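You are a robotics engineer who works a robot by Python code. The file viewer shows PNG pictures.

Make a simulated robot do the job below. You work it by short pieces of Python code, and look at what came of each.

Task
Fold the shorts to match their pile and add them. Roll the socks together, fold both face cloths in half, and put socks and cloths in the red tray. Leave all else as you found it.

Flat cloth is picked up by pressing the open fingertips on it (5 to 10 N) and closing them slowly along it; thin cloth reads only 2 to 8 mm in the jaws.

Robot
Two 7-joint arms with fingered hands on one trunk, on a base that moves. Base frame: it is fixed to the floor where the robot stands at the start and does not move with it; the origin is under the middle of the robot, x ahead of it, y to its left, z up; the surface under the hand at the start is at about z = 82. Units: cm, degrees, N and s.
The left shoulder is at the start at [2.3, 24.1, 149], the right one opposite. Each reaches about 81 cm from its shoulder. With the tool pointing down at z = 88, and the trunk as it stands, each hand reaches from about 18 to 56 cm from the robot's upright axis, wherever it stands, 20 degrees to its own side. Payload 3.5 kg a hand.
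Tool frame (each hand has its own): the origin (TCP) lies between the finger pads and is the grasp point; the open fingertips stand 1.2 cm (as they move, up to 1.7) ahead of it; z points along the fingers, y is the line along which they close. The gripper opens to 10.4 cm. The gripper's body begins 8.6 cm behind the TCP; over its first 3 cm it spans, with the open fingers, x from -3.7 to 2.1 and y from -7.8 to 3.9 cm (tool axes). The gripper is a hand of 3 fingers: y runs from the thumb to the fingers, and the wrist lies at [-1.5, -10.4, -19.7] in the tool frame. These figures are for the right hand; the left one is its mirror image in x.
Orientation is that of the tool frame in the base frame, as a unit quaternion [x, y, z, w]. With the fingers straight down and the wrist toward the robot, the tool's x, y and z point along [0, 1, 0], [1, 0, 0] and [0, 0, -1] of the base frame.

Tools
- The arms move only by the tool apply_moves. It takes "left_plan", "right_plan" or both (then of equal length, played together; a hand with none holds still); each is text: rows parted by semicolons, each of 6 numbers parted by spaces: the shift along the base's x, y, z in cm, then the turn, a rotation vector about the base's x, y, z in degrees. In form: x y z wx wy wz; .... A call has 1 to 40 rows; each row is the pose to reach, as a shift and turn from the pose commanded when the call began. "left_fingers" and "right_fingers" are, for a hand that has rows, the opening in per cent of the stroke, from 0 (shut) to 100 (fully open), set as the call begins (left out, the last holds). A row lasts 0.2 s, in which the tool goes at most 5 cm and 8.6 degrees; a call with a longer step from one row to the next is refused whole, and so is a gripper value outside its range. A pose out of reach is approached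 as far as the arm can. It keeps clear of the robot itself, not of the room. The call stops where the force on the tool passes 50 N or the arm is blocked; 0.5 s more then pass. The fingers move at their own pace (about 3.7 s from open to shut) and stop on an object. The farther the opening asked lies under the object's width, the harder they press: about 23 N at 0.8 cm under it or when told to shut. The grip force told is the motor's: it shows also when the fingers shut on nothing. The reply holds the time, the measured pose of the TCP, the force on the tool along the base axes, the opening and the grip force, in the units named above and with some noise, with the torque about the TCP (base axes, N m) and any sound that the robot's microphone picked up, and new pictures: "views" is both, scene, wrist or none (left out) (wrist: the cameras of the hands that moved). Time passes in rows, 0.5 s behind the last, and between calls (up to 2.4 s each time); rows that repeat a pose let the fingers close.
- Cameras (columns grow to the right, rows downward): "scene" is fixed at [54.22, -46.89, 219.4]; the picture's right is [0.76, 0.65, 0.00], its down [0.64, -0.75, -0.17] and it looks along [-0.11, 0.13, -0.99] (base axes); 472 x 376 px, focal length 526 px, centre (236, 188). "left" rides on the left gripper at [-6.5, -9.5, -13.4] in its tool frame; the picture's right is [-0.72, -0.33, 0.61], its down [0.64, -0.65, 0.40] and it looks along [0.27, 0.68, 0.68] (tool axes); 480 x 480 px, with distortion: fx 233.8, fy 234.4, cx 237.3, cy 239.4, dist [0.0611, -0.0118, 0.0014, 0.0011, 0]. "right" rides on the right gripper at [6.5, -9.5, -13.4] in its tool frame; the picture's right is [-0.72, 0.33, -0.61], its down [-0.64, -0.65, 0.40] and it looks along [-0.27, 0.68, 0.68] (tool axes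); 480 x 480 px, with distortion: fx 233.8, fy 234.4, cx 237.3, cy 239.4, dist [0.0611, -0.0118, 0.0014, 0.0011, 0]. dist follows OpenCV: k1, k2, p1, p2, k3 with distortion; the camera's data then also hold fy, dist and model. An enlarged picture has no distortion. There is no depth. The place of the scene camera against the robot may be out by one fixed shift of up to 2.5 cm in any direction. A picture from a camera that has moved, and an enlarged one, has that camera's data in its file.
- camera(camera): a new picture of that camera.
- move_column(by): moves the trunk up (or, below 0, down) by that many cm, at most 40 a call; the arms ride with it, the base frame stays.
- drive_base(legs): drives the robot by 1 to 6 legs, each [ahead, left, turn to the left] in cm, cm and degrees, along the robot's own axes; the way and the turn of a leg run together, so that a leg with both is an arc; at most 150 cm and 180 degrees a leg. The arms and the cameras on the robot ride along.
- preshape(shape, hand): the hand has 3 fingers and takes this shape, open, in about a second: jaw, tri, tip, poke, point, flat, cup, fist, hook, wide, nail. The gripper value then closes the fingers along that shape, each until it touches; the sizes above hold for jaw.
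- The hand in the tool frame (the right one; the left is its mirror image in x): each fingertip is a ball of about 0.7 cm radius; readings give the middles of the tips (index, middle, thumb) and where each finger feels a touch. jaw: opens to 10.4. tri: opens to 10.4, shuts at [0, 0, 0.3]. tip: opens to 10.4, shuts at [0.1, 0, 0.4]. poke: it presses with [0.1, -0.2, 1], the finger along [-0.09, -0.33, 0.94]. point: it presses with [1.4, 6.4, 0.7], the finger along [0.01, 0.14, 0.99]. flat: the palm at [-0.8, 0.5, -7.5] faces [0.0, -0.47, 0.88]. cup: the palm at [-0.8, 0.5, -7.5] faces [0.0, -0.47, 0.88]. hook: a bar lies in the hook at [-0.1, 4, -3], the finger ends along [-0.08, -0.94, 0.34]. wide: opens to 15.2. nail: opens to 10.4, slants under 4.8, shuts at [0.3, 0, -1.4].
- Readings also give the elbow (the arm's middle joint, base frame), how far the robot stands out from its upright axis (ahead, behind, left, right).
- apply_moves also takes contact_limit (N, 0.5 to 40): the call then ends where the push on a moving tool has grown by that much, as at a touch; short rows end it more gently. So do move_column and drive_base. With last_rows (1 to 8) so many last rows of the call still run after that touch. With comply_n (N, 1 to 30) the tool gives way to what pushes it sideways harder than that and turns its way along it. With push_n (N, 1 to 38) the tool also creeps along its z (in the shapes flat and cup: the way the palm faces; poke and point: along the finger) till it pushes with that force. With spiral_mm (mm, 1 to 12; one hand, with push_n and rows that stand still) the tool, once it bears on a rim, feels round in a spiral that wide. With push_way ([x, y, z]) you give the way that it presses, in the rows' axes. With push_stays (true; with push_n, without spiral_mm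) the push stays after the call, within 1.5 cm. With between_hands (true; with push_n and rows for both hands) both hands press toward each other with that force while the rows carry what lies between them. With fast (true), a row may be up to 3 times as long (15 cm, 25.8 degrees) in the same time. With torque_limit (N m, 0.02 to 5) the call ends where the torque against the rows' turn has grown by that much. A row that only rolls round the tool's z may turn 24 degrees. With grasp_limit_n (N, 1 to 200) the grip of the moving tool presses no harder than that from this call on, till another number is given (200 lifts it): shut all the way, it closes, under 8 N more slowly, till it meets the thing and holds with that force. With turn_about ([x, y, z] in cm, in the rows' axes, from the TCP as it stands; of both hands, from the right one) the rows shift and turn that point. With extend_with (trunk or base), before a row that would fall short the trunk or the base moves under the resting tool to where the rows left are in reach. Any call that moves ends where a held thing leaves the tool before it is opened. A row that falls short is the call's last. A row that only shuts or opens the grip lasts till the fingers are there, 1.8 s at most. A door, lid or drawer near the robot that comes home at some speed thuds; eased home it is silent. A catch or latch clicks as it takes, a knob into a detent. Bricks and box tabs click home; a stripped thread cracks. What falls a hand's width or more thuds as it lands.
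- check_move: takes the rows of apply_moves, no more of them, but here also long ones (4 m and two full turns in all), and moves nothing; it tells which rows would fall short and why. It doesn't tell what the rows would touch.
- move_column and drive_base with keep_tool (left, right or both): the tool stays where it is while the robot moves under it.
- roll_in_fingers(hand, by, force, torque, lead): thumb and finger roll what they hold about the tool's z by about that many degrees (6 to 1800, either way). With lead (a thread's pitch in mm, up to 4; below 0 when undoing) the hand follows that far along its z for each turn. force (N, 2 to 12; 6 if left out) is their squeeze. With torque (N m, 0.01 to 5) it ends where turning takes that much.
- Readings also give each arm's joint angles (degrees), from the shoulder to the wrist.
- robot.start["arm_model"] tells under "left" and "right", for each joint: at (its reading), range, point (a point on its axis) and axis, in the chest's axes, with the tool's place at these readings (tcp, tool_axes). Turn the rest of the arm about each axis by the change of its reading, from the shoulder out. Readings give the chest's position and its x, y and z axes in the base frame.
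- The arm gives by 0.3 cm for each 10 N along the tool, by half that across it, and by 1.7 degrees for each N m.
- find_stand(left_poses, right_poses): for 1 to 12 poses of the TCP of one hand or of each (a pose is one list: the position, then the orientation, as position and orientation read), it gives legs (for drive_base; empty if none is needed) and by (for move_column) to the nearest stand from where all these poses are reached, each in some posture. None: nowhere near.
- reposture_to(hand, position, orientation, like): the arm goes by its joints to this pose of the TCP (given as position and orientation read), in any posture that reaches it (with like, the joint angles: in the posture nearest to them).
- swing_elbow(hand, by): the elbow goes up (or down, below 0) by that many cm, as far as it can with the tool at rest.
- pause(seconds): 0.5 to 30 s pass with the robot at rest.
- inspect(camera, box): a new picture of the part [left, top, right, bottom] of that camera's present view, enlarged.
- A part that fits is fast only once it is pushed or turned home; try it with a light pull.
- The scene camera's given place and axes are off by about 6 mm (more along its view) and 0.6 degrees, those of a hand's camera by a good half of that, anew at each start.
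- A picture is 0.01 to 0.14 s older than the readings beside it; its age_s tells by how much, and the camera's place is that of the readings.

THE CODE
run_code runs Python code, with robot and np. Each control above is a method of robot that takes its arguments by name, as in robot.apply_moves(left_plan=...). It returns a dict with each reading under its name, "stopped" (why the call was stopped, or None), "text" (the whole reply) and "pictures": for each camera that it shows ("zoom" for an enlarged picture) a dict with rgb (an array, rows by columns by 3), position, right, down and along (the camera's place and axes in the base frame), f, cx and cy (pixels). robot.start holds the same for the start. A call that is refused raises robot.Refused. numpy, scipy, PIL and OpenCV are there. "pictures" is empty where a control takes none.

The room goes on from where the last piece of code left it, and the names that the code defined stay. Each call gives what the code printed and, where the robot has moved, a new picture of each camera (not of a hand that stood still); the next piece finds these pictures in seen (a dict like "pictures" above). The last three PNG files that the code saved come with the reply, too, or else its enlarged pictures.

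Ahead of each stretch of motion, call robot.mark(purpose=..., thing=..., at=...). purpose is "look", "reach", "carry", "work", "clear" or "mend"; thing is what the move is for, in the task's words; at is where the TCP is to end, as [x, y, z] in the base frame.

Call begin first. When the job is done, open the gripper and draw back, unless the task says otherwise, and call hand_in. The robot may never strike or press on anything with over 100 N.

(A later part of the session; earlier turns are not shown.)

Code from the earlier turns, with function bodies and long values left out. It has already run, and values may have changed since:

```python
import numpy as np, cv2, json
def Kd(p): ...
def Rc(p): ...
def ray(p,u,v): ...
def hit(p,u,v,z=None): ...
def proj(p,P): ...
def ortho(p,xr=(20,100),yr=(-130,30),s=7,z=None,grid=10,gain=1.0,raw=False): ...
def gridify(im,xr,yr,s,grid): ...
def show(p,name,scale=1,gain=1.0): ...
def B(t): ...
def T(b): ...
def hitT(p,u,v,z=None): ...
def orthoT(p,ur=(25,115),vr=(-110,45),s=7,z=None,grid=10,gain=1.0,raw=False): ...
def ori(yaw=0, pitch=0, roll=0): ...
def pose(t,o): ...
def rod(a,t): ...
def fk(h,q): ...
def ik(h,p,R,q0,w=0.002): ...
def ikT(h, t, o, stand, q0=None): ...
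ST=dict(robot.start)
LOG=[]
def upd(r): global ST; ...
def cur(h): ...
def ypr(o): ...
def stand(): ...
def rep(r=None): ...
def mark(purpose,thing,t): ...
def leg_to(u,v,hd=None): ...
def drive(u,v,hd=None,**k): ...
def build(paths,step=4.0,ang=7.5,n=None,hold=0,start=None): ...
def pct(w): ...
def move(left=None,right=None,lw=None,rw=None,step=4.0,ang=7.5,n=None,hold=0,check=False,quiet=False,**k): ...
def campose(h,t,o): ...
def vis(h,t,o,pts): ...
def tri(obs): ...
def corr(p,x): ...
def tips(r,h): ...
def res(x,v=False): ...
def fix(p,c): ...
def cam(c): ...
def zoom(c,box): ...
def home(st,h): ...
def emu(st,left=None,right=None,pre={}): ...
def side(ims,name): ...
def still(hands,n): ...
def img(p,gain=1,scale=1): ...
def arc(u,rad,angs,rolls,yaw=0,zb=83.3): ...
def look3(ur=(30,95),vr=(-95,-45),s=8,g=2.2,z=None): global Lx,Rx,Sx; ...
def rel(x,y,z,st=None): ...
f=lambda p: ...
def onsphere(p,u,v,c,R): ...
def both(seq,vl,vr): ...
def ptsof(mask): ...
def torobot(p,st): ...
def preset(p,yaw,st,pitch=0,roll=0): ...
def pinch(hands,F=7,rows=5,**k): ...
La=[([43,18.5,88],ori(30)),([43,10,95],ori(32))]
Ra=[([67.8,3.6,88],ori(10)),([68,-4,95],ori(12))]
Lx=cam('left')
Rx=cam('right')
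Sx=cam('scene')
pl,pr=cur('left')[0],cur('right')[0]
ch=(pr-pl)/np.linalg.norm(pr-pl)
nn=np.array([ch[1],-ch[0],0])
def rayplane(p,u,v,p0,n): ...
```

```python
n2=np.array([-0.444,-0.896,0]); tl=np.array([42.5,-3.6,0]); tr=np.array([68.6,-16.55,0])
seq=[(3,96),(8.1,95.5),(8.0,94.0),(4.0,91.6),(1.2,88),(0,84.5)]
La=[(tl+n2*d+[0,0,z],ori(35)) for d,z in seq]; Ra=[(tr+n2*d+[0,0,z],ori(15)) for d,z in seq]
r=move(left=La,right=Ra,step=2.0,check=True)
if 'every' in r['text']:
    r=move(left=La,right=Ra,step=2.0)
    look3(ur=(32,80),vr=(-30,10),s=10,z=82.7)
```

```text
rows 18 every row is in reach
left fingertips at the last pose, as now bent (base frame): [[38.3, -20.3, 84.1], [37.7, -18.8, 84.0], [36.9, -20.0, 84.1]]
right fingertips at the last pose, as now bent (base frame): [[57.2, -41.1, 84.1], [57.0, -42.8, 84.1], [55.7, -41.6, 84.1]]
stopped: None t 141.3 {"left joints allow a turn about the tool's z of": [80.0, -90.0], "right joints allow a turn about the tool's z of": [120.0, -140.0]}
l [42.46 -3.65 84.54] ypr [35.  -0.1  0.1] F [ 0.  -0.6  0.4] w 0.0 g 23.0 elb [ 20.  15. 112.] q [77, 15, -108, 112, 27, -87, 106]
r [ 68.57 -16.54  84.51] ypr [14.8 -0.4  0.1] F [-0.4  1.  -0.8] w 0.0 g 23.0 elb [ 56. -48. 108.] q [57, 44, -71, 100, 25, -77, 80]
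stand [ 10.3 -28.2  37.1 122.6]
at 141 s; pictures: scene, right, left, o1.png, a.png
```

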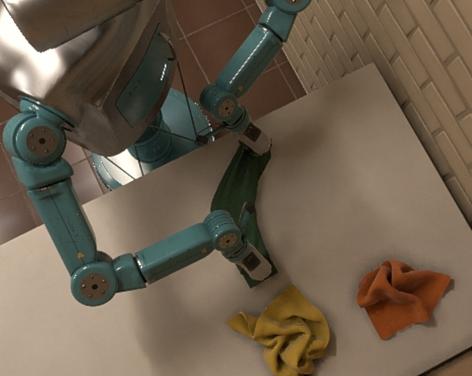

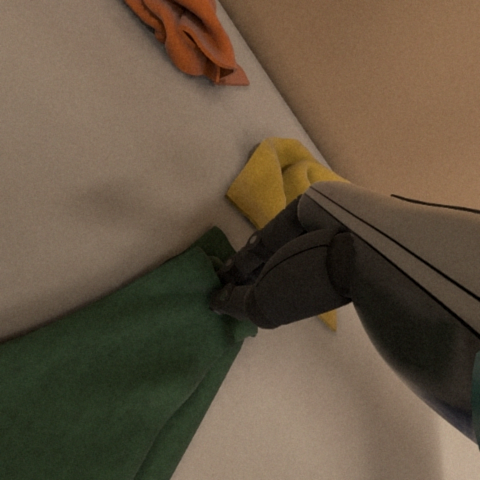

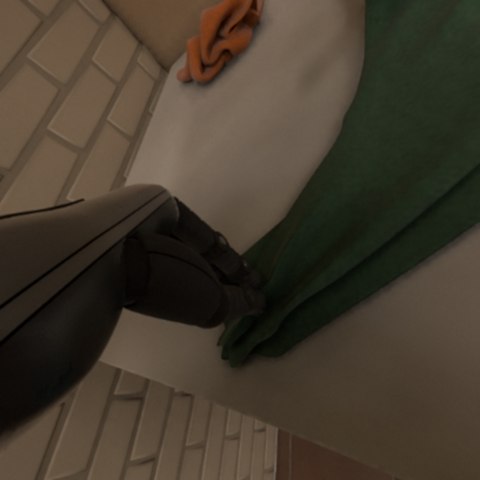

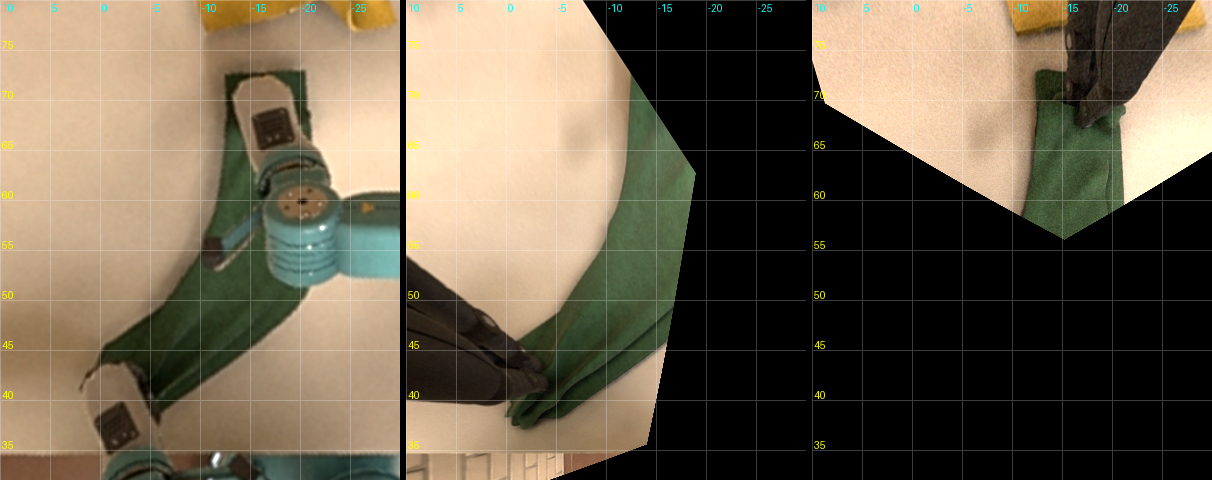

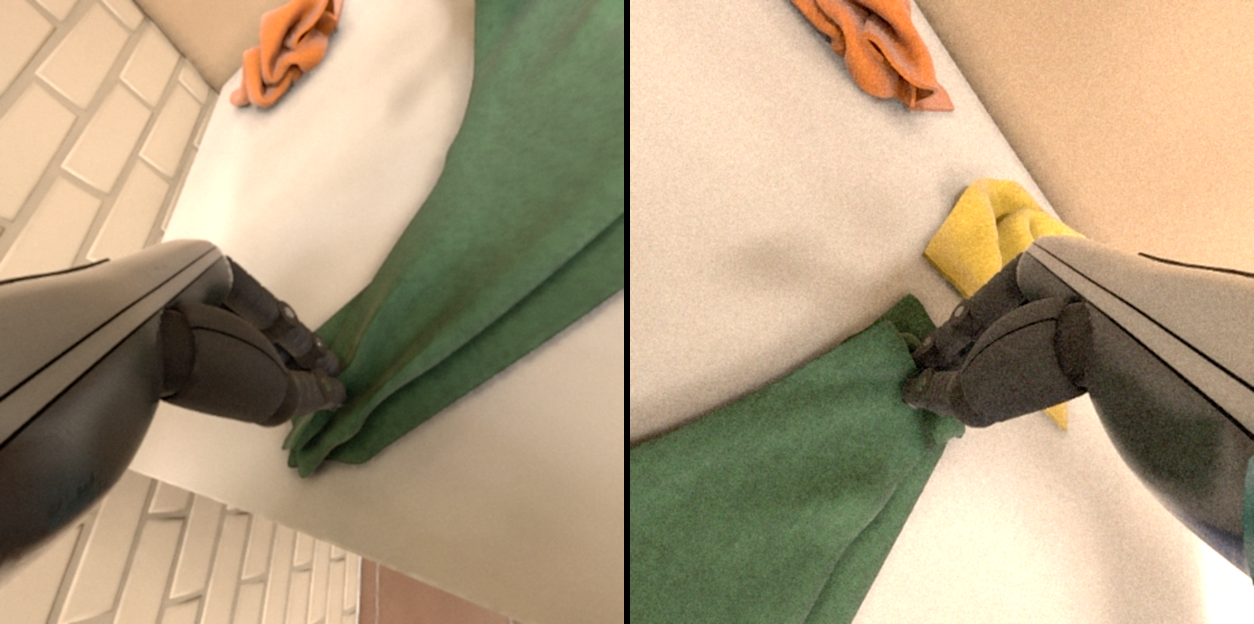

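```python
mark('clear','socks',[39,0,93])
r=move(left=[([42.5,-3.6,83.9],ori(35))],right=[([68.6,-16.55,83.9],ori(15))],n=2,hold=2,lw=4.6,rw=4.2,quiet=True)
La=[([42,-3,88],ori(25)),([39,1.5,94],ori(-55))]; Ra=[([68,-17.5,89],ori(15)),([66,-36,100],ori(25))]
r=move(left=La,right=Ra,check=True)
if 'every' in r['text']:
    r=move(left=La,right=Ra,step=3)
    look3(ur=(32,80),vr=(-30,10),s=10,z=82.8)
```

```text
rows 13 every row is in reach
left fingertips at the last pose, as now bent (base frame): [[36.6, -16.8, 93.6], [38.3, -16.4, 93.6], [35.9, -10.7, 93.7]]
right fingertips at the last pose, as now bent (base frame): [[49.8, -58.0, 99.6], [49.9, -59.7, 99.6], [44.1, -58.9, 99.7]]
stopped: None t 145.6 {"left joints allow a turn about the tool's z of": [160.0, -10.0], "right joints allow a turn about the tool's z of": [110.0, -220.0]}
l [39.01  1.46 94.01] ypr [-55.   -0.   -0.3] F [ 0.6 -0.3  0.1] w 4.46 g 0.0 elb [ 11.  23. 124.] q [102, 38, -114, 109, 111, -36, -36]
r [ 66.02 -36.07 100.05] ypr [25.   0.2 -0.1] F [ 0.1  0.4 -1.2] w 4.26 g 0.1 elb [ 48. -68. 124.] q [58, 96, -60, 135, 54, -61, 63]
stand [ 10.2 -28.2  37.1 122.6]
at 146 s; pictures: scene, right, left, o1.png, a.png
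```

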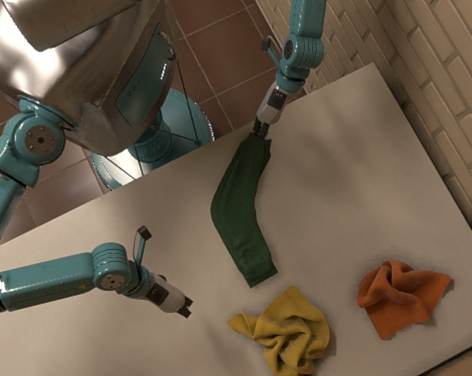

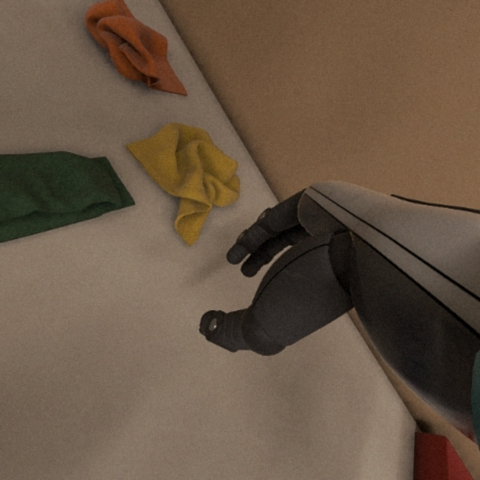

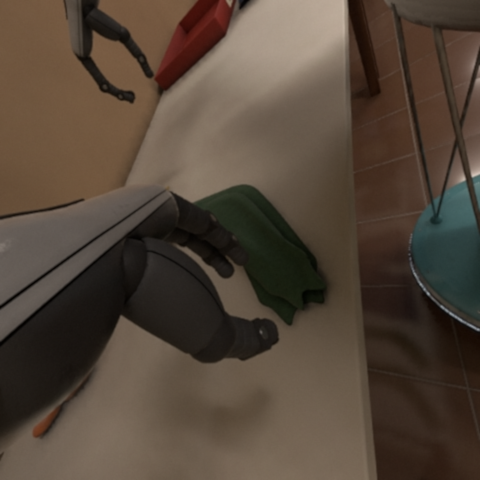

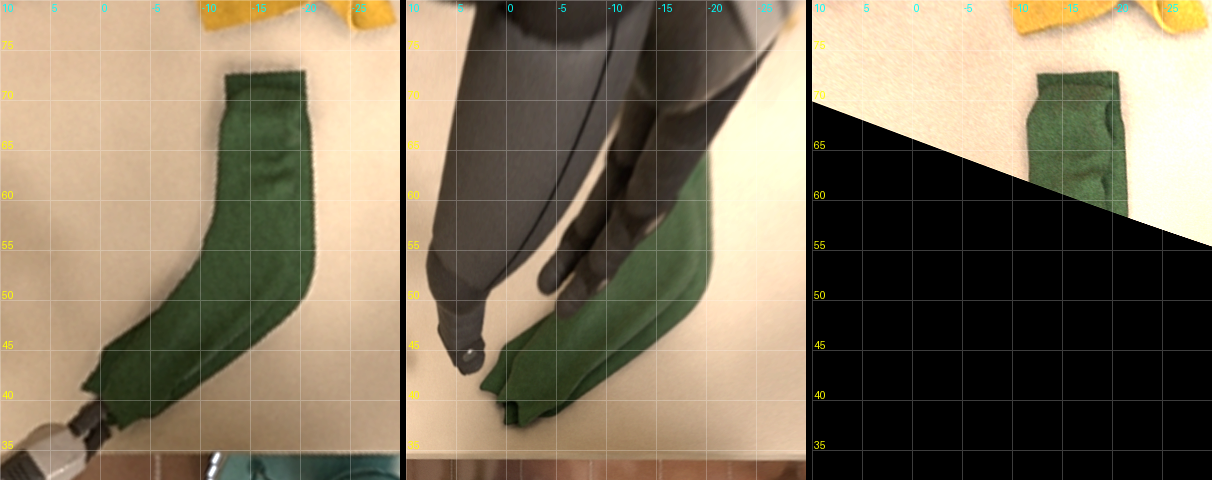

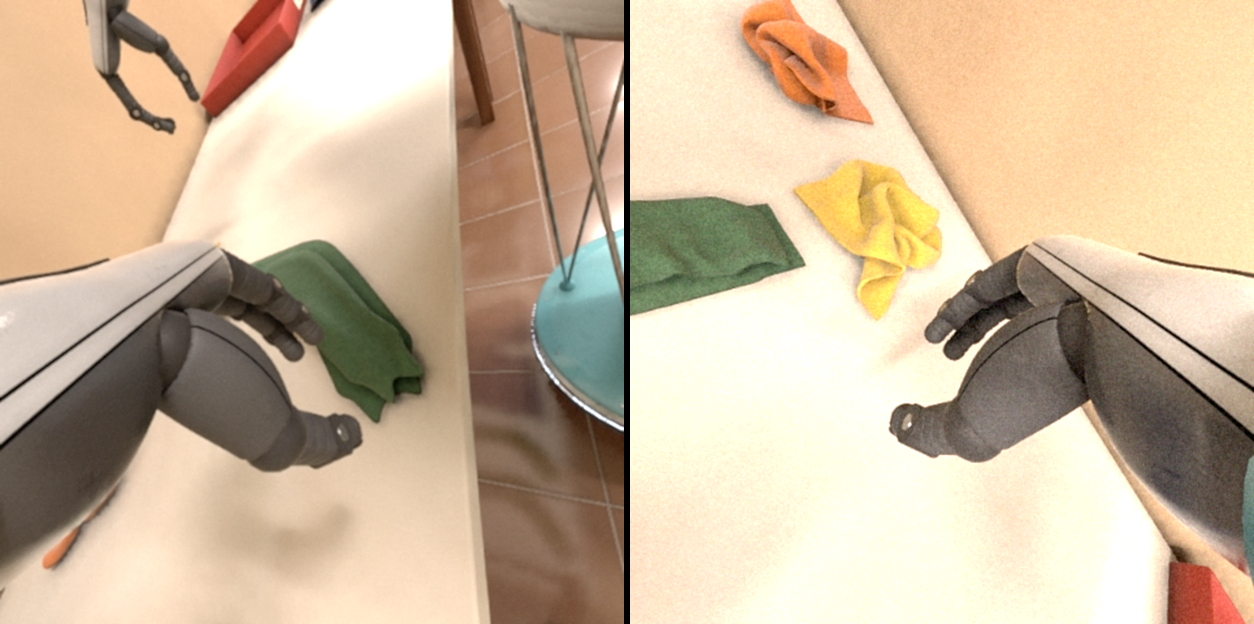

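```python
YA=-53
d=np.array([np.cos(np.radians(YA)),np.sin(np.radians(YA)),0]); T0=np.array([39.8,0.0,0])
def PS(s,z): return T0+d*s+[0,0,z]
g=[(PS(2.9,84.6),ori(YA))]
turn=[(PS(3.6,86),ori(YA,-15)),(PS(6.5,88),ori(YA,-45)),(PS(10.5,86),ori(YA,-72))]
r=move(left=g+turn,step=2,check=True)
img(zoom('left',[220,180,380,340]),3,1.6).save('a.png')
```

```text
rows 15 left hand would fall short: row 14, 15 (row 14: joint 2 at its end (1 is at the shoulder); short by 0.8 cm and 5.0 degrees; no clear posture reaches the last pose from here; it does with the base 0.0 cm ahead and -10.0 to the left; it does with the tool turned by [-19.0, -12.0, -20.0] degrees about the base axes; with extend_with the robot looks for a place from which the rows are in reach)
left fingertips at the last pose, as now bent (base frame): [[38.9, -26.2, 83.0], [40.5, -25.8, 83.0], [39.0, -24.3, 88.8]]
at 146 s; pictures: scene, a.png
```

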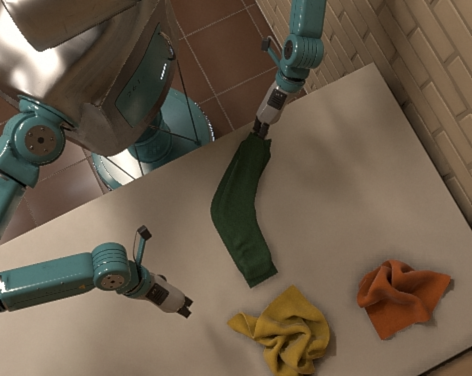

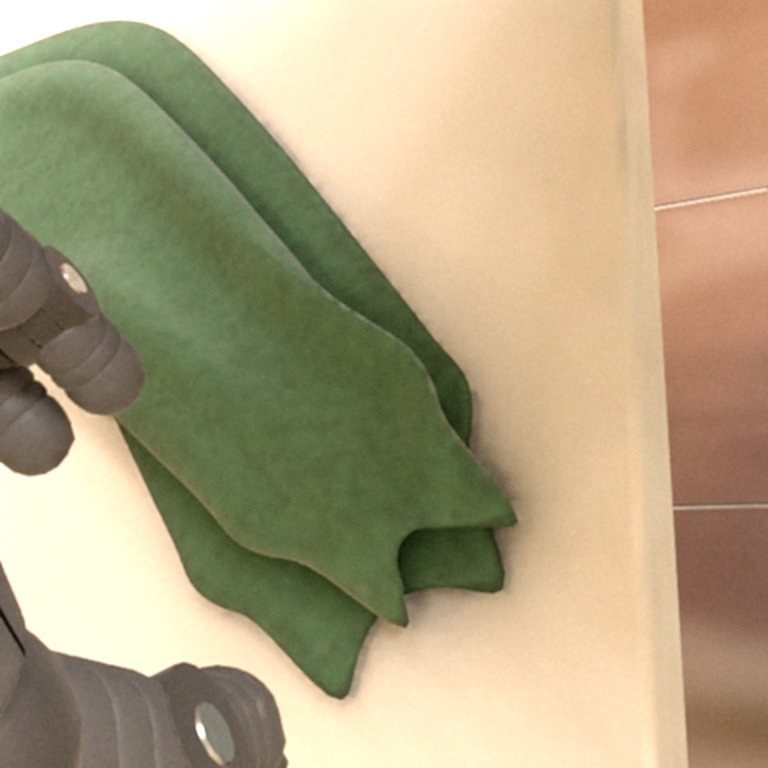

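```python
import re
cz=stand()[3]
def short(t):
    if 'every' in t: return 'ok'
    m=re.search(r'row (\d+): ([^;]*); short by ([\d.]+) cm and ([\d.]+)',t); return f'r{m[1]}:{m[2][:9]}:{m[3]}/{m[4]}' if m else t[:40]
for st in[(10,-38,37),(10,-36,20),(10,-42,20),(10,-36,8),(10,-42,8),(12,-48,15),(10,-36,-5)]:
    out=[]
    for s_,yaw in((3,-53),(11,-53),(17,-53),(20,-35)):
        p=PS(s_,85)
        out.append(short(emu(st+(cz,),left=[(p+[0,0,8],ori(yaw,0)),(p,ori(yaw,25)),(p,ori(yaw,-20)),(p,ori(yaw,-50)),(p,ori(yaw,-72))])))
    print(st,out)
```

```text
(10, -38, 37) ['ok', 'r5:joint 2 a:0.2/9.0', 'r5:joint 2 a:0.1/24.0', 'r4:joint 2 a:0.1/11.0']
(10, -36, 20) ['ok', 'ok', 'ok', 'r5:joint 2 a:0.0/13.0']
(10, -42, 20) ['ok', 'ok', 'ok', 'r5:the arm i:0.0/11.0']
(10, -36, 8) ['ok', 'ok', 'ok', 'ok']
(10, -42, 8) ['ok', 'ok', 'ok', 'ok']
(12, -48, 15) ['ok', 'ok', 'ok', 'ok']
(10, -36, -5) ['ok', 'ok', 'ok', 'ok']
at 146 s; pictures: scene
```

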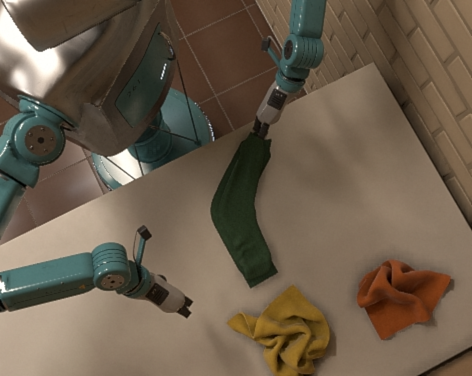

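```python
mark('reach','socks',cur('left')[0])
r=drive(11.5,-39,4,keep_tool='left')
r=move(left=g+turn,step=2,check=True)
look3(ur=(32,60),vr=(-25,10),s=11,z=82.8)
```

```text
leg [-2.66, -10.72, -33.1]
stopped: None t 150.9 {}
l [39.41  1.23 94.02] ypr [-55.4   0.2  -0.3] F [ 0.3 -0.2  0.2] w 4.46 g 0.1 elb [  7.  14. 119.] q [110, 110, -118, 123, 109, -55, -56]
r [ 53.82 -76.39 100.05] ypr [-8.7  0.2 -0.1] F [ 0.1  0.  -1.2] w 4.26 g 0.0 elb [ 21. -93. 124.] q [59, 96, -60, 135, 54, -62, 63]
stand [ 12.  -39.2   3.5 122.5]
rows 15 every row is in reach
left fingertips at the last pose, as now bent (base frame): [[38.8, -26.2, 83.0], [40.5, -25.8, 83.0], [39.0, -24.3, 88.8]]
at 151 s; pictures: scene, right, left, o1.png, a.png
```

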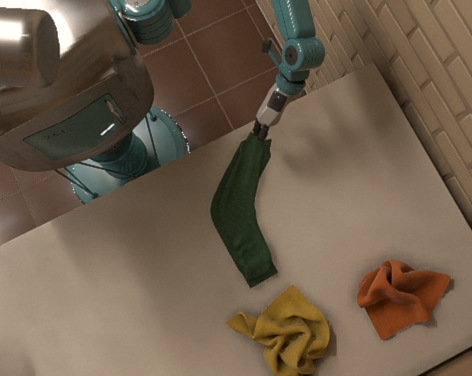

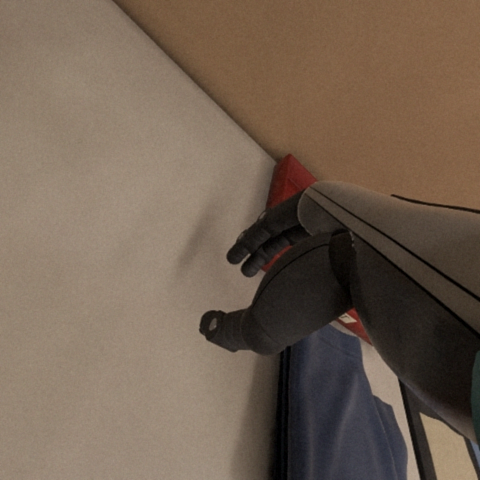

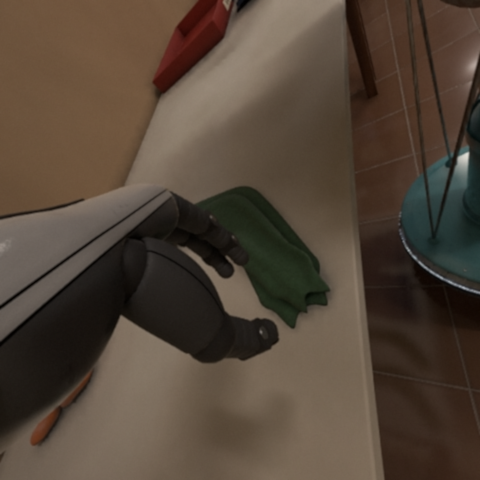

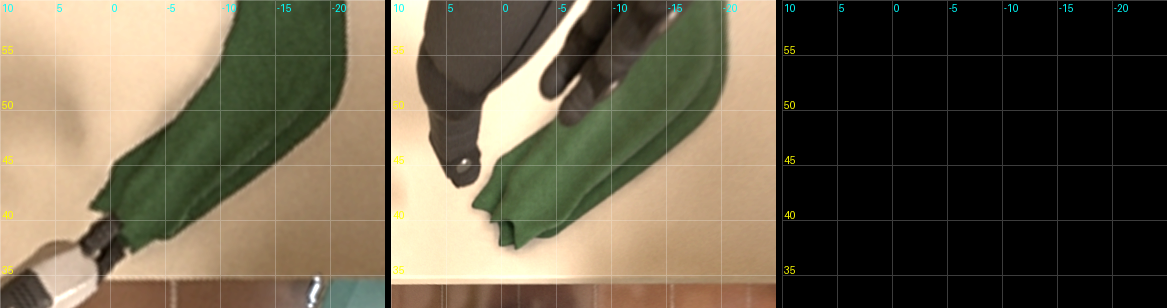

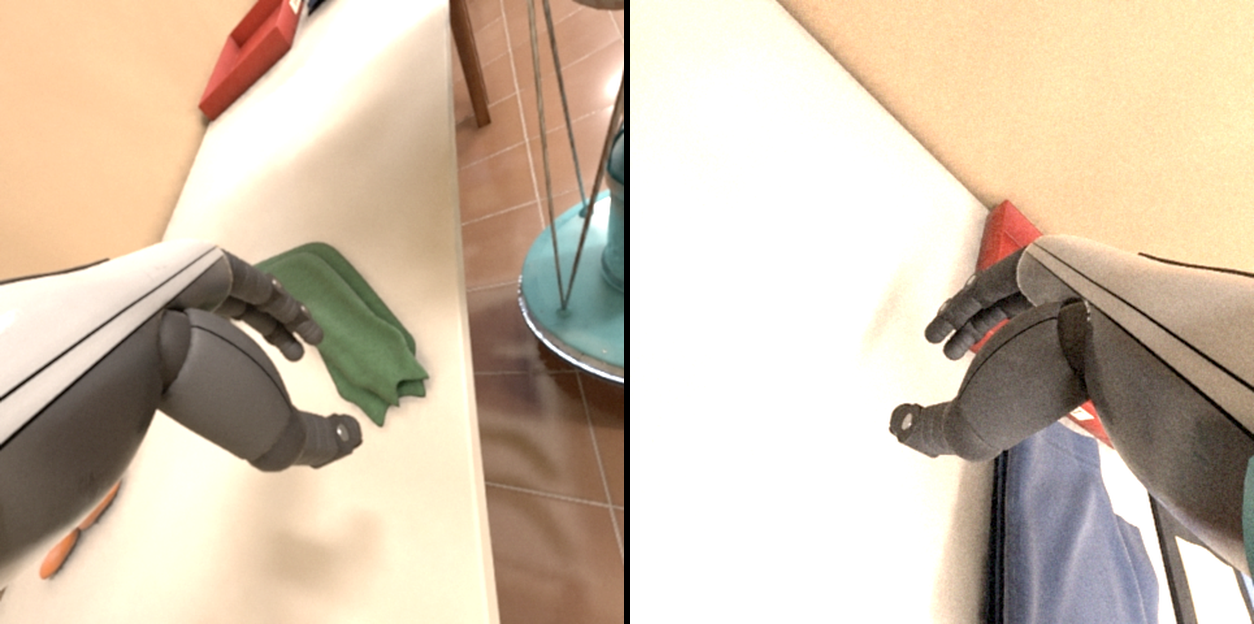

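```python
mark('reach','socks',PS(3.6,83.5))
r=move(left=[(PS(2.6,88),ori(YA)),(PS(3.6,84.4),ori(YA))],step=2.5,lw=3.3,quiet=True)
r=pinch(['left'],7,rows=6)
turn=[(PS(4.0,86),ori(YA,-15)),(PS(6.5,88),ori(YA,-45)),(PS(10.5,86.0),ori(YA,-72))]
mark('work','socks',turn[-1][0])
r=move(left=turn,step=1.5,ang=6)
def socklook():
    global Lx,Sx
    Lx=cam('left'); a=zoom('left',[150,170,400,420]); b=zoom('scene',[190,110,310,230])
    side([img(a,3,1.3),img(b,2,1.4)],'a.png')
socklook()
```

```text
stopped: None t 154.4 {'left_mean force': [-0.04, 0.07, 2.54], 'right_mean force': [0.44, -0.01, -1.28], "left joints allow a turn about the tool's z of": [200.0, 0.0]}
l [42.   -2.92 83.51] ypr [-53.2   0.1   0.2] F [0.  0.4 6.6] w 3.37 g 0.1 elb [ 17.  15. 120.] q [98, 90, -133, 117, 105, -23, -52]
r [ 53.79 -76.44 100.04] ypr [-8.8  0.4 -0.1] F [ 0.4  0.4 -1.5] w 4.26 g 0.1 elb [ 21. -93. 124.] q [59, 96, -60, 135, 54, -62, 63]
stand [ 12.  -39.2   3.5 122.5]
stopped: None t 157.0 {'left_mean force': [0.02, 0.29, 6.26], 'right_mean force': [0.45, -0.03, -1.32], "left joints allow a turn about the tool's z of": [200.0, 0.0]}
l [41.94 -2.93 83.56] ypr [-53.2  -0.1   0.1] F [0.3 0.4 5.7] w 0.0 g 22.6 elb [ 17.  15. 120.] q [99, 90, -133, 117, 104, -24, -52]
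r [ 53.78 -76.44 100.05] ypr [-8.8  0.4 -0.1] F [ 0.5  0.2 -1.2] w 4.26 g 0.0 elb [ 21. -93. 124.] q [59, 96, -60, 135, 54, -62, 63]
stand [ 12.  -39.2   3.5 122.5]
[[[-0.58, 0.32, 0.45], [1.1, 0.35, 0.28], [0.11, -1.04, 0.36]]]
stopped: None t 160.3 {"left joints allow a turn about the tool's z of": [70.0, -100.0]}
l [46.1  -8.37 85.8 ] ypr [-53.  -72.1  -0.1] F [ 0.9 -5.6  2.7] w 0.0 g 22.7 elb [ 43.  -1. 118.] q [90, 28, -122, 89, 89, -90, 6]
r [ 53.81 -76.41 100.05] ypr [-8.7  0.2 -0.1] F [ 1.   0.3 -0.8] w 4.26 g 0.1 elb [ 21. -93. 124.] q [59, 96, -60, 135, 54, -62, 63]
stand [ 12.  -39.2   3.5 122.4]
at 160 s; pictures: scene, left, a.png
```

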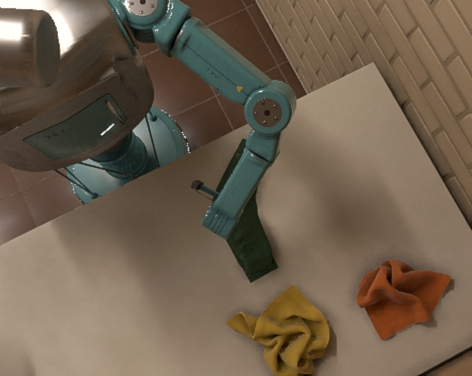

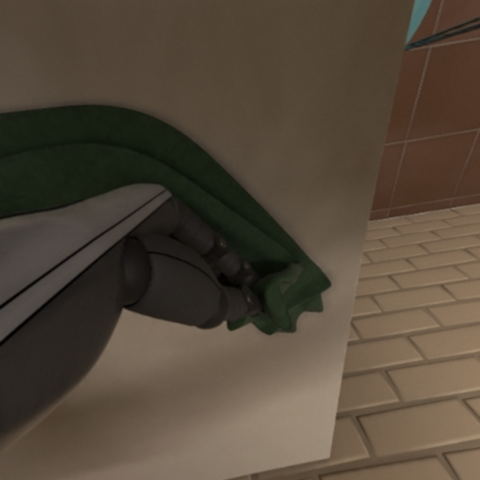

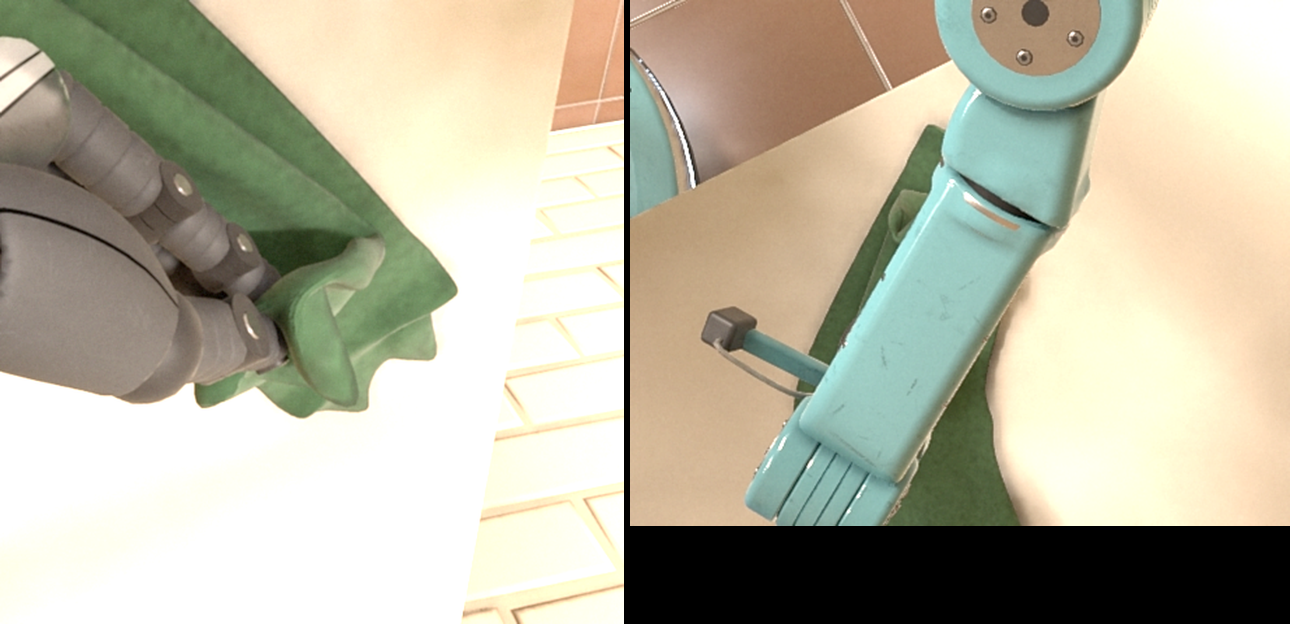

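```python
print(LOG[-1]['text'])
print(T(ST['left_ft_torque']))
Sx=cam('scene')
side([orthoT(Sx,ur=(32,80),vr=(-28,10),s=12,gain=1.8,grid=5,z=82.6),orthoT(Lx,ur=(32,80),vr=(-28,10),s=12,gain=2.6,grid=5,z=82.6)],'o1.png')
```

```text
time_s: 160.3
left_position: [39.3, -25.51, 85.8]
left_orientation: [0.802, 0.101, -0.074, -0.584]
left_ft_force: [-1.3, -5.5, 2.7]
left_ft_torque: [0.26, -0.24, -0.39]
left_grip_width: 0.0
left_grasp_force: 22.7
left_shape: jaw
left_fingertips: [[-0.58, 0.32, 0.45], [0.99, 0.28, 0.33], [0.06, -0.89, 0.38]]
left_joint angles: [90.4, 28.2, -121.6, 88.9, 88.7, -90.4, 6.2]
left_elbow: [39.1, -17.9, 117.8]
right_position: [20.15, -91.26, 100.05]
right_orientation: [0.872, 0.489, 0.0, 0.002]
right_ft_force: [1.0, -0.1, -0.8]
right_ft_torque: [-0.01, 0.09, -0.03]
right_grip_width: 4.26
right_grasp_force: 0.1
right_shape: jaw
right_fingertips: [[0.64, 2.75, 0.41], [-1.16, 2.8, 0.41], [0.05, -2.89, 0.26]]
right_joint angles: [58.7, 95.8, -59.9, 135.1, 54.1, -61.8, 63.2]
right_elbow: [-16.3, -94.3, 123.7]
left joints allow a turn about the tool's z of: [70.0, -100.0]
trunk travel left (down, up): [-31.9, 43.5]
robot x, y, heading: [-4.05, -40.79, -19.2]
stands out: [52.0, 24.0, 44.0, 61.0]
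chest position: [-0.61, -42.23, 122.42]
chest axes: [[0.9373, -0.3297, -0.1131], [0.3319, 0.9433, 0.0], [0.1067, -0.0376, 0.9936]]
[ 0.33247735 -0.12107357 -0.39      ]
at 160 s; pictures: o1.png
```

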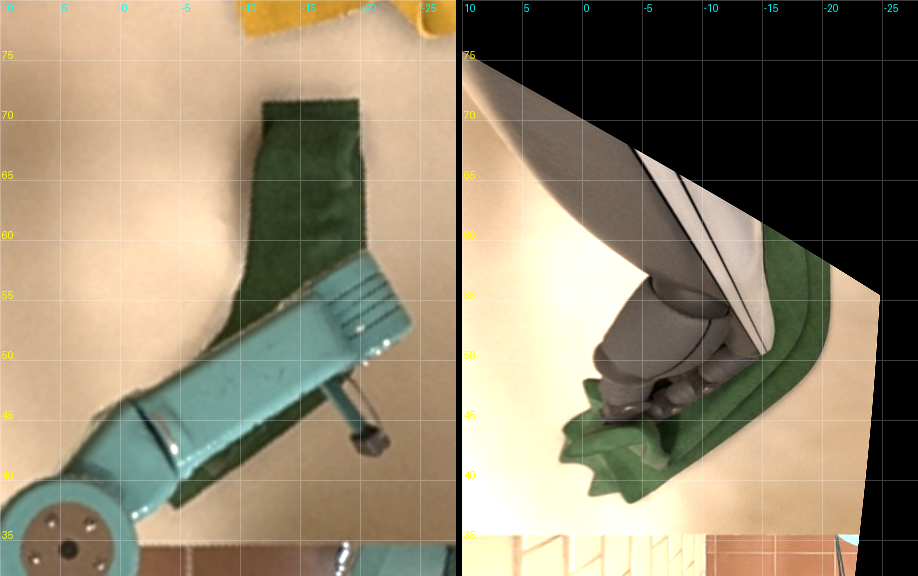

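```python
mark('clear','socks',PS(6,92))
r=move(left=[(PS(10.7,86.6),ori(YA,-72))],n=3,lw=2.2,quiet=True)
r=move(left=[(PS(13,88.5),ori(YA,-66)),(PS(10,93),ori(YA,-35)),(PS(4,92),ori(YA,0))],step=2.5,lw=6.5)
socklook()
Sx=cam('scene')
side([orthoT(Sx,ur=(32,60),vr=(-22,8),s=16,gain=1.8,grid=5,z=82.8),orthoT(Lx,ur=(32,60),vr=(-22,8),s=16,gain=2.6,grid=5,z=82.8)],'o1.png')
```

```text
stopped: None t 164.3 {"left joints allow a turn about the tool's z of": [180.0, -50.0]}
l [42.28 -3.23 91.94] ypr [-52.9   0.1   0.1] F [ 0.2 -0.1  0. ] w 6.57 g 0.0 elb [ 12.  15. 121.] q [97, 99, -114, 126, 101, -40, -42]
r [ 53.83 -76.44 100.03] ypr [-8.8  0.2 -0.1] F [ 0.6 -0.4 -1.5] w 4.26 g 0.0 elb [ 21. -93. 124.] q [58, 96, -60, 135, 54, -62, 63]
stand [ 12.  -39.2   3.5 122.6]
at 164 s; pictures: scene, left, a.png, o1.png
```

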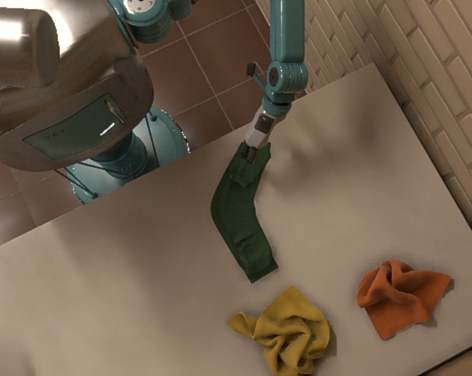

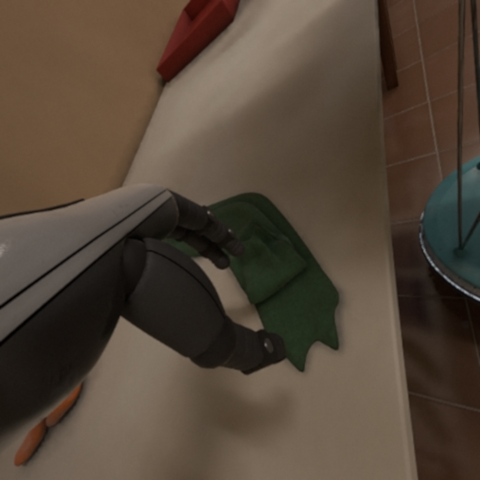

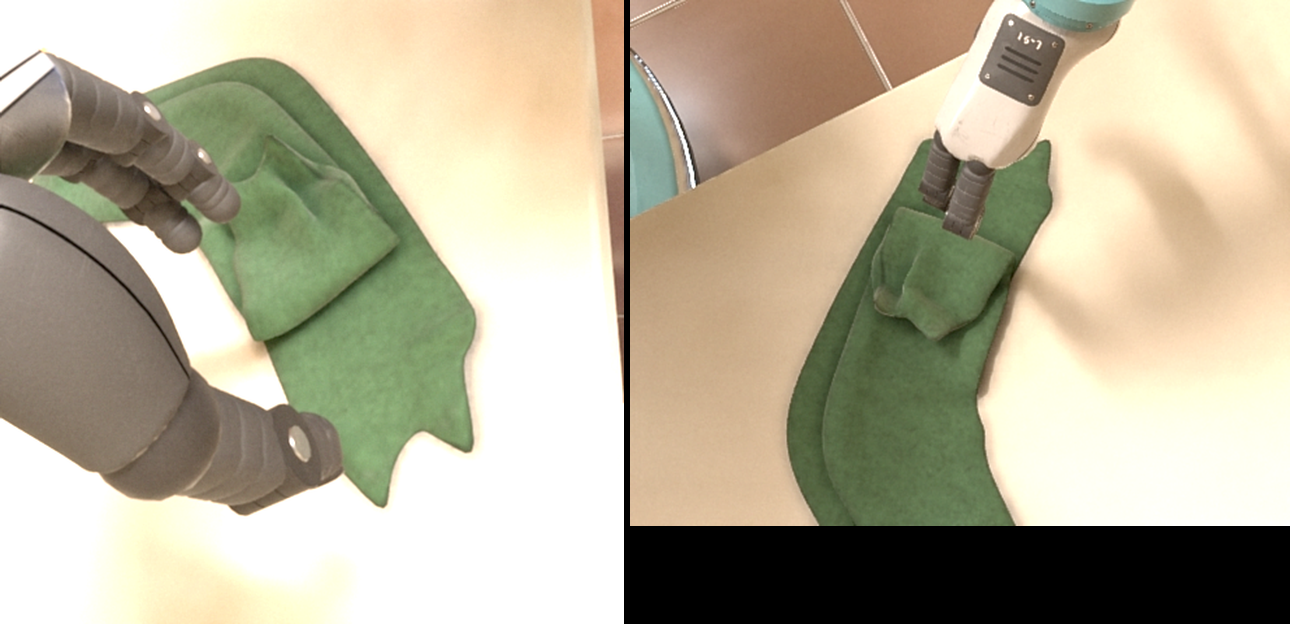

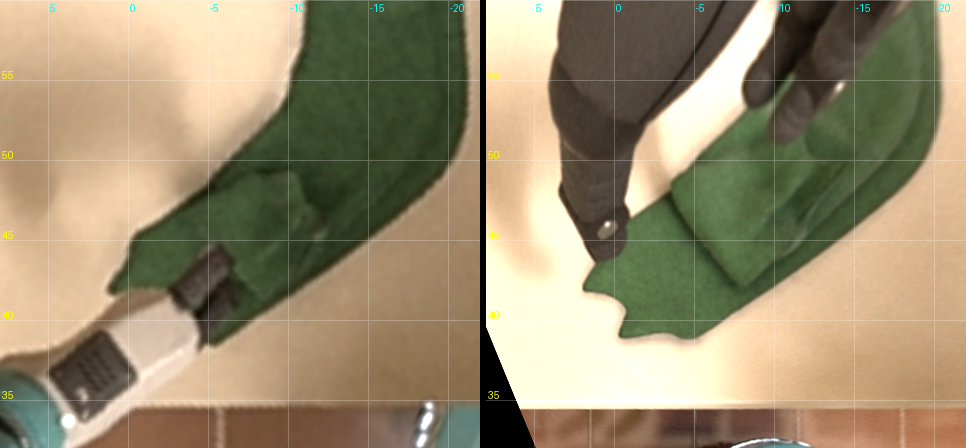

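```python
mark('reach','socks',PS(4.1,83.4))
r=move(left=[(PS(4.0,88),ori(YA)),(PS(4.1,84.3),ori(YA))],step=1.5,lw=3.0,quiet=True)
r=pinch(['left'],6.5,rows=5)
turn=[(PS(4.3,86),ori(YA,-15)),(PS(6.5,88.2),ori(YA,-45)),(PS(10.3,86.6),ori(YA,-72))]
mark('work','socks',turn[-1][0])
r=move(left=turn,step=1.5,ang=6.5)
socklook()
```

```text
stopped: None t 167.5 {'left_mean force': [-0.1, 0.12, 1.23], 'right_mean force': [0.44, -0.39, -1.42], "left joints allow a turn about the tool's z of": [200.0, 0.0]}
l [42.28 -3.27 83.34] ypr [-53.1   0.1   0.1] F [-0.1  0.2  4.8] w 3.14 g 0.0 elb [ 17.  15. 120.] q [87, 89, -122, 117, 103, -22, -50]
r [ 53.79 -76.43 100.05] ypr [-8.8  0.4 -0.1] F [ 0.6 -0.2 -1.4] w 4.26 g 0.0 elb [ 21. -93. 124.] q [58, 96, -60, 135, 54, -62, 63]
stand [ 12.  -39.2   3.5 122.6]
stopped: None t 170.1 {'left_mean force': [0.72, -0.32, 5.7], 'right_mean force': [0.42, -0.45, -1.42], "left joints allow a turn about the tool's z of": [200.0, 0.0]}
l [42.36 -3.28 83.39] ypr [-52.9  -0.1   0. ] F [0.1 1.  7.9] w 0.0 g 23.1 elb [ 17.  15. 120.] q [87, 89, -122, 117, 103, -23, -50]
r [ 53.79 -76.43 100.05] ypr [-8.8  0.4 -0.1] F [ 0.6 -0.3 -1.6] w 4.26 g 0.0 elb [ 21. -93. 124.] q [58, 96, -60, 135, 54, -62, 63]
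stand [ 12.  -39.2   3.5 122.6]
[[[-0.74, 0.54, 0.54], [1.14, 0.17, 0.29], [-0.12, -1.05, 0.39]]]
stopped: None t 173.1 {"left joints allow a turn about the tool's z of": [70.0, -100.0]}
l [45.81 -8.17 86.32] ypr [-53.3 -72.4  -0.7] F [ 1.6 -5.8  2.7] w 0.0 g 22.7 elb [ 43.  -1. 118.] q [90, 30, -119, 90, 88, -93, 6]
r [ 53.79 -76.4  100.07] ypr [-8.7  0.4 -0.1] F [-0.1  0.2 -0.9] w 4.26 g 0.0 elb [ 21. -93. 124.] q [59, 96, -60, 135, 54, -62, 63]
stand [ 12.  -39.2   3.5 122.4]
at 173 s; pictures: scene, left, a.png
```

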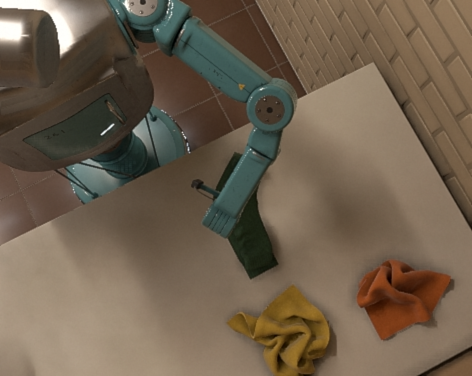

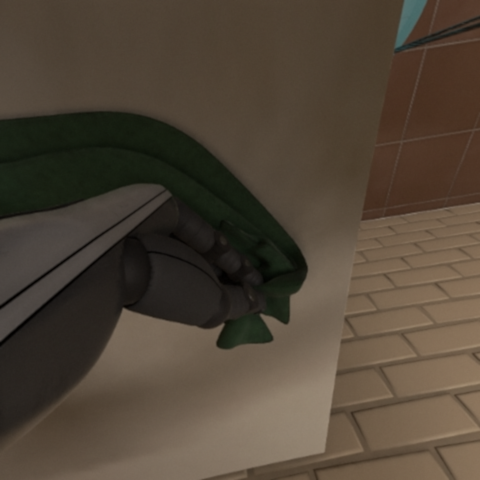

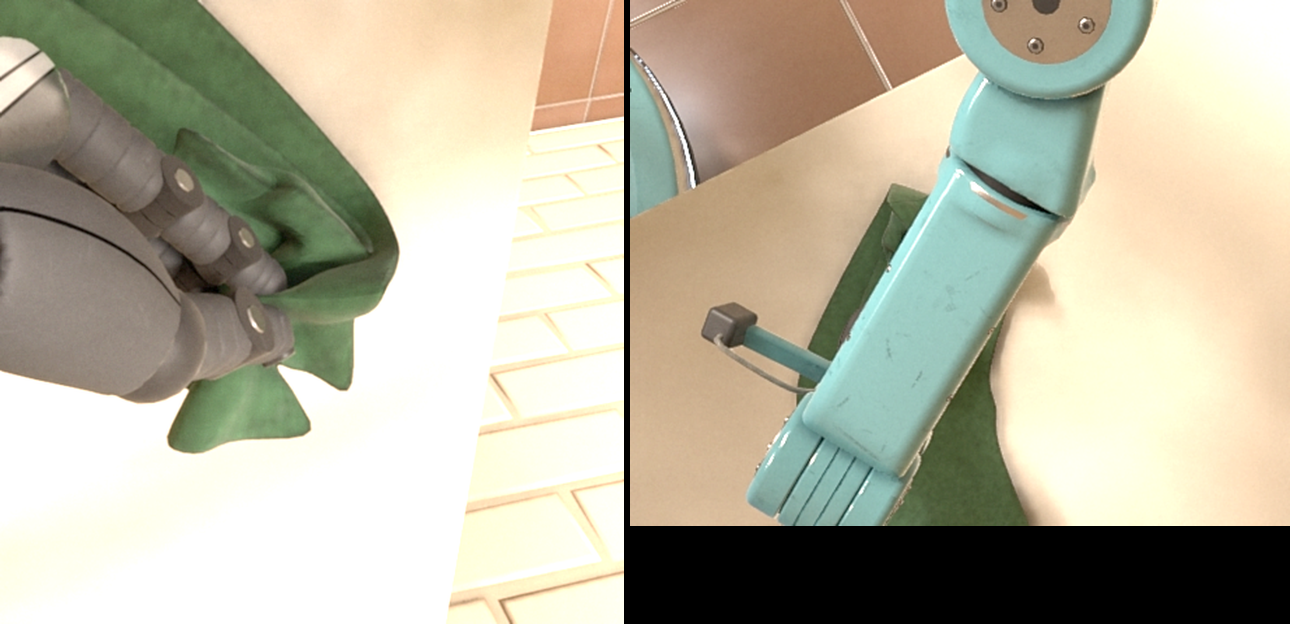

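```python
mark('clear','socks',PS(8,92))
r=move(left=[(PS(11.0,86.9),ori(YA,-70))],n=3,lw=2.0,quiet=True)
r=move(left=[(PS(13.5,88.3),ori(YA,-64)),(PS(11.5,92.5),ori(YA,-30)),(PS(7.5,91.5),ori(YA,10))],step=2.5,lw=8)
def socklook2(ur=(34,62),vr=(-24,6)):
    global Sx
    socklook(); Sx=zoom('scene',[190,110,310,290])
    side([orthoT(Sx,ur=ur,vr=vr,s=16,gain=2.0,grid=5,z=83.5),orthoT(Lx,ur=ur,vr=vr,s=16,gain=2.8,grid=5,z=83.5)],'o1.png')
socklook2()
```

```text
stopped: None t 177.3 {"left joints allow a turn about the tool's z of": [190.0, -10.0]}
l [44.37 -5.92 91.49] ypr [-53.2  10.2   0.2] F [-0.2  0.8  0. ] w 7.92 g 0.1 elb [ 14.  15. 121.] q [89, 96, -112, 124, 116, -28, -57]
r [ 53.79 -76.43 100.05] ypr [-8.7  0.4 -0.1] F [ 0.3  0.4 -0.4] w 4.26 g 0.0 elb [ 21. -93. 124.] q [59, 96, -60, 135, 54, -62, 63]
stand [ 12.  -39.2   3.5 122.5]
at 177 s; pictures: scene, left, a.png, o1.png
```

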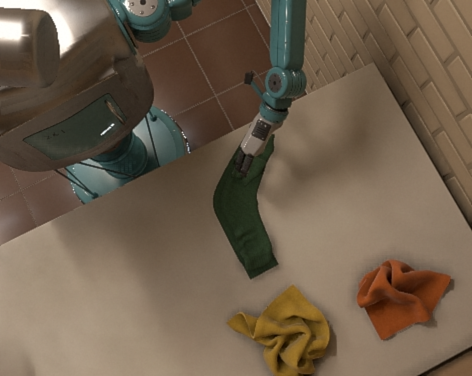

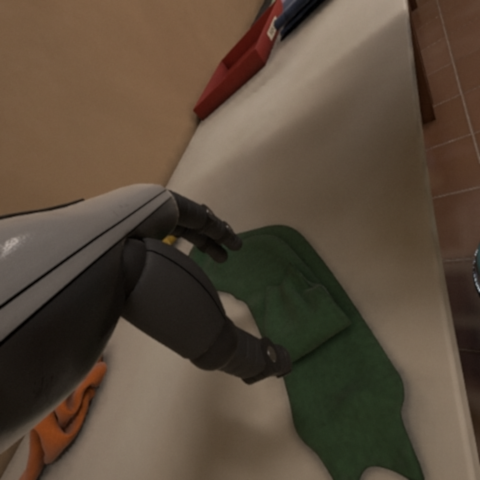

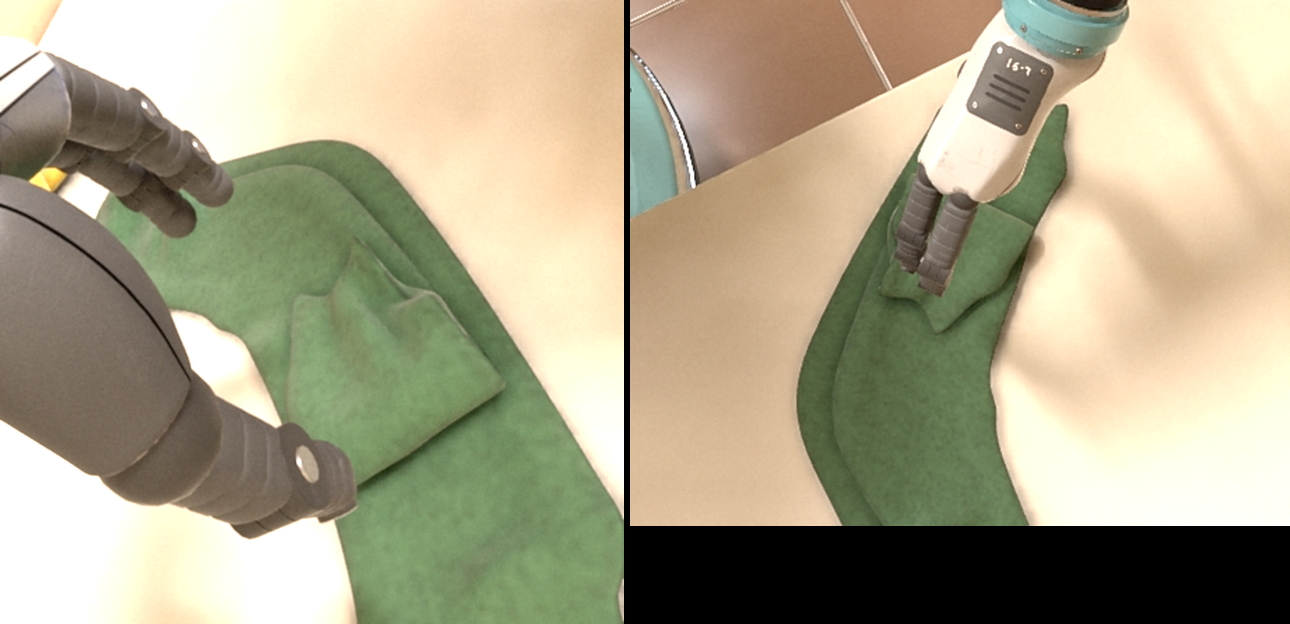

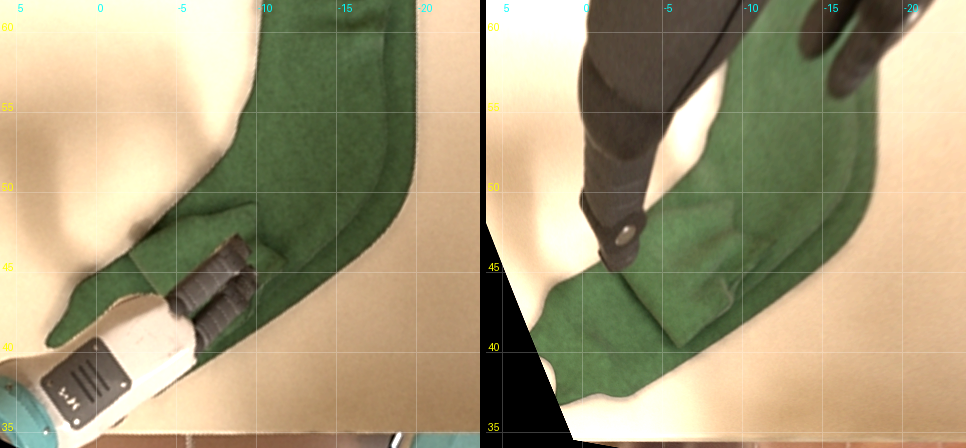

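```python
mark('mend','socks',PS(0.8,83.4))
r=move(left=[(PS(2,88),ori(YA,3)),(PS(0.8,84.2),ori(YA))],step=1.3,lw=2.6,quiet=True)
r=pinch(['left'],6.5,rows=5)
turn=[(PS(1.3,86.5),ori(YA,-12)),(PS(4.5,90),ori(YA,-35)),(PS(9.5,89.3),ori(YA,-55)),(PS(12.8,86.3),ori(YA,-65))]
mark('work','socks',turn[-1][0])
r=move(left=turn,step=1.5,ang=6.5)
socklook()
```

```text
stopped: None t 181.0 {'left_mean force': [-0.1, -0.06, 1.68], 'right_mean force': [0.15, 0.16, -0.67], "left joints allow a turn about the tool's z of": [190.0, -10.0]}
l [40.2  -0.69 83.34] ypr [-53.1  -0.2  -0.1] F [-0.2 -0.2  5.4] w 2.74 g 0.1 elb [ 15.  15. 121.] q [81, 94, -116, 116, 112, -25, -62]
r [ 53.8  -76.44 100.04] ypr [-8.7  0.4 -0.1] F [ 0.1  0.2 -0.5] w 4.26 g 0.0 elb [ 21. -93. 124.] q [59, 96, -60, 135, 54, -62, 63]
stand [ 12.  -39.2   3.5 122.5]
stopped: None t 183.5 {'left_mean force': [0.63, -0.34, 6.04], 'right_mean force': [0.15, 0.14, -0.7], "left joints allow a turn about the tool's z of": [190.0, -10.0]}
l [40.25 -0.68 83.38] ypr [-53.   -0.3   0. ] F [ 0.7 -0.1  6. ] w 0.0 g 23.2 elb [ 15.  15. 121.] q [81, 94, -116, 116, 112, -25, -62]
r [ 53.8  -76.44 100.04] ypr [-8.7  0.2 -0.1] F [ 0.2  0.2 -0.5] w 4.26 g 0.0 elb [ 21. -93. 124.] q [59, 96, -60, 135, 54, -62, 63]
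stand [ 12.  -39.2   3.5 122.5]
[[[-0.61, 0.38, 0.53], [0.96, 0.19, 0.43], [-0.05, -0.98, 0.43]]]
stopped: None t 186.4 {"left joints allow a turn about the tool's z of": [70.0, -110.0]}
l [ 47.41 -10.18  86.06] ypr [-53.  -65.2  -0.4] F [ 1.1 -5.5  2.2] w 0.0 g 23.1 elb [ 42.   0. 116.] q [85, 32, -109, 91, 82, -94, 6]
r [ 53.82 -76.41 100.05] ypr [-8.7  0.2 -0.1] F [ 0.4 -0.  -0.7] w 4.26 g 0.1 elb [ 21. -93. 124.] q [59, 96, -60, 135, 54, -62, 63]
stand [ 12.  -39.2   3.5 122.5]
at 186 s; pictures: scene, left, a.png
```

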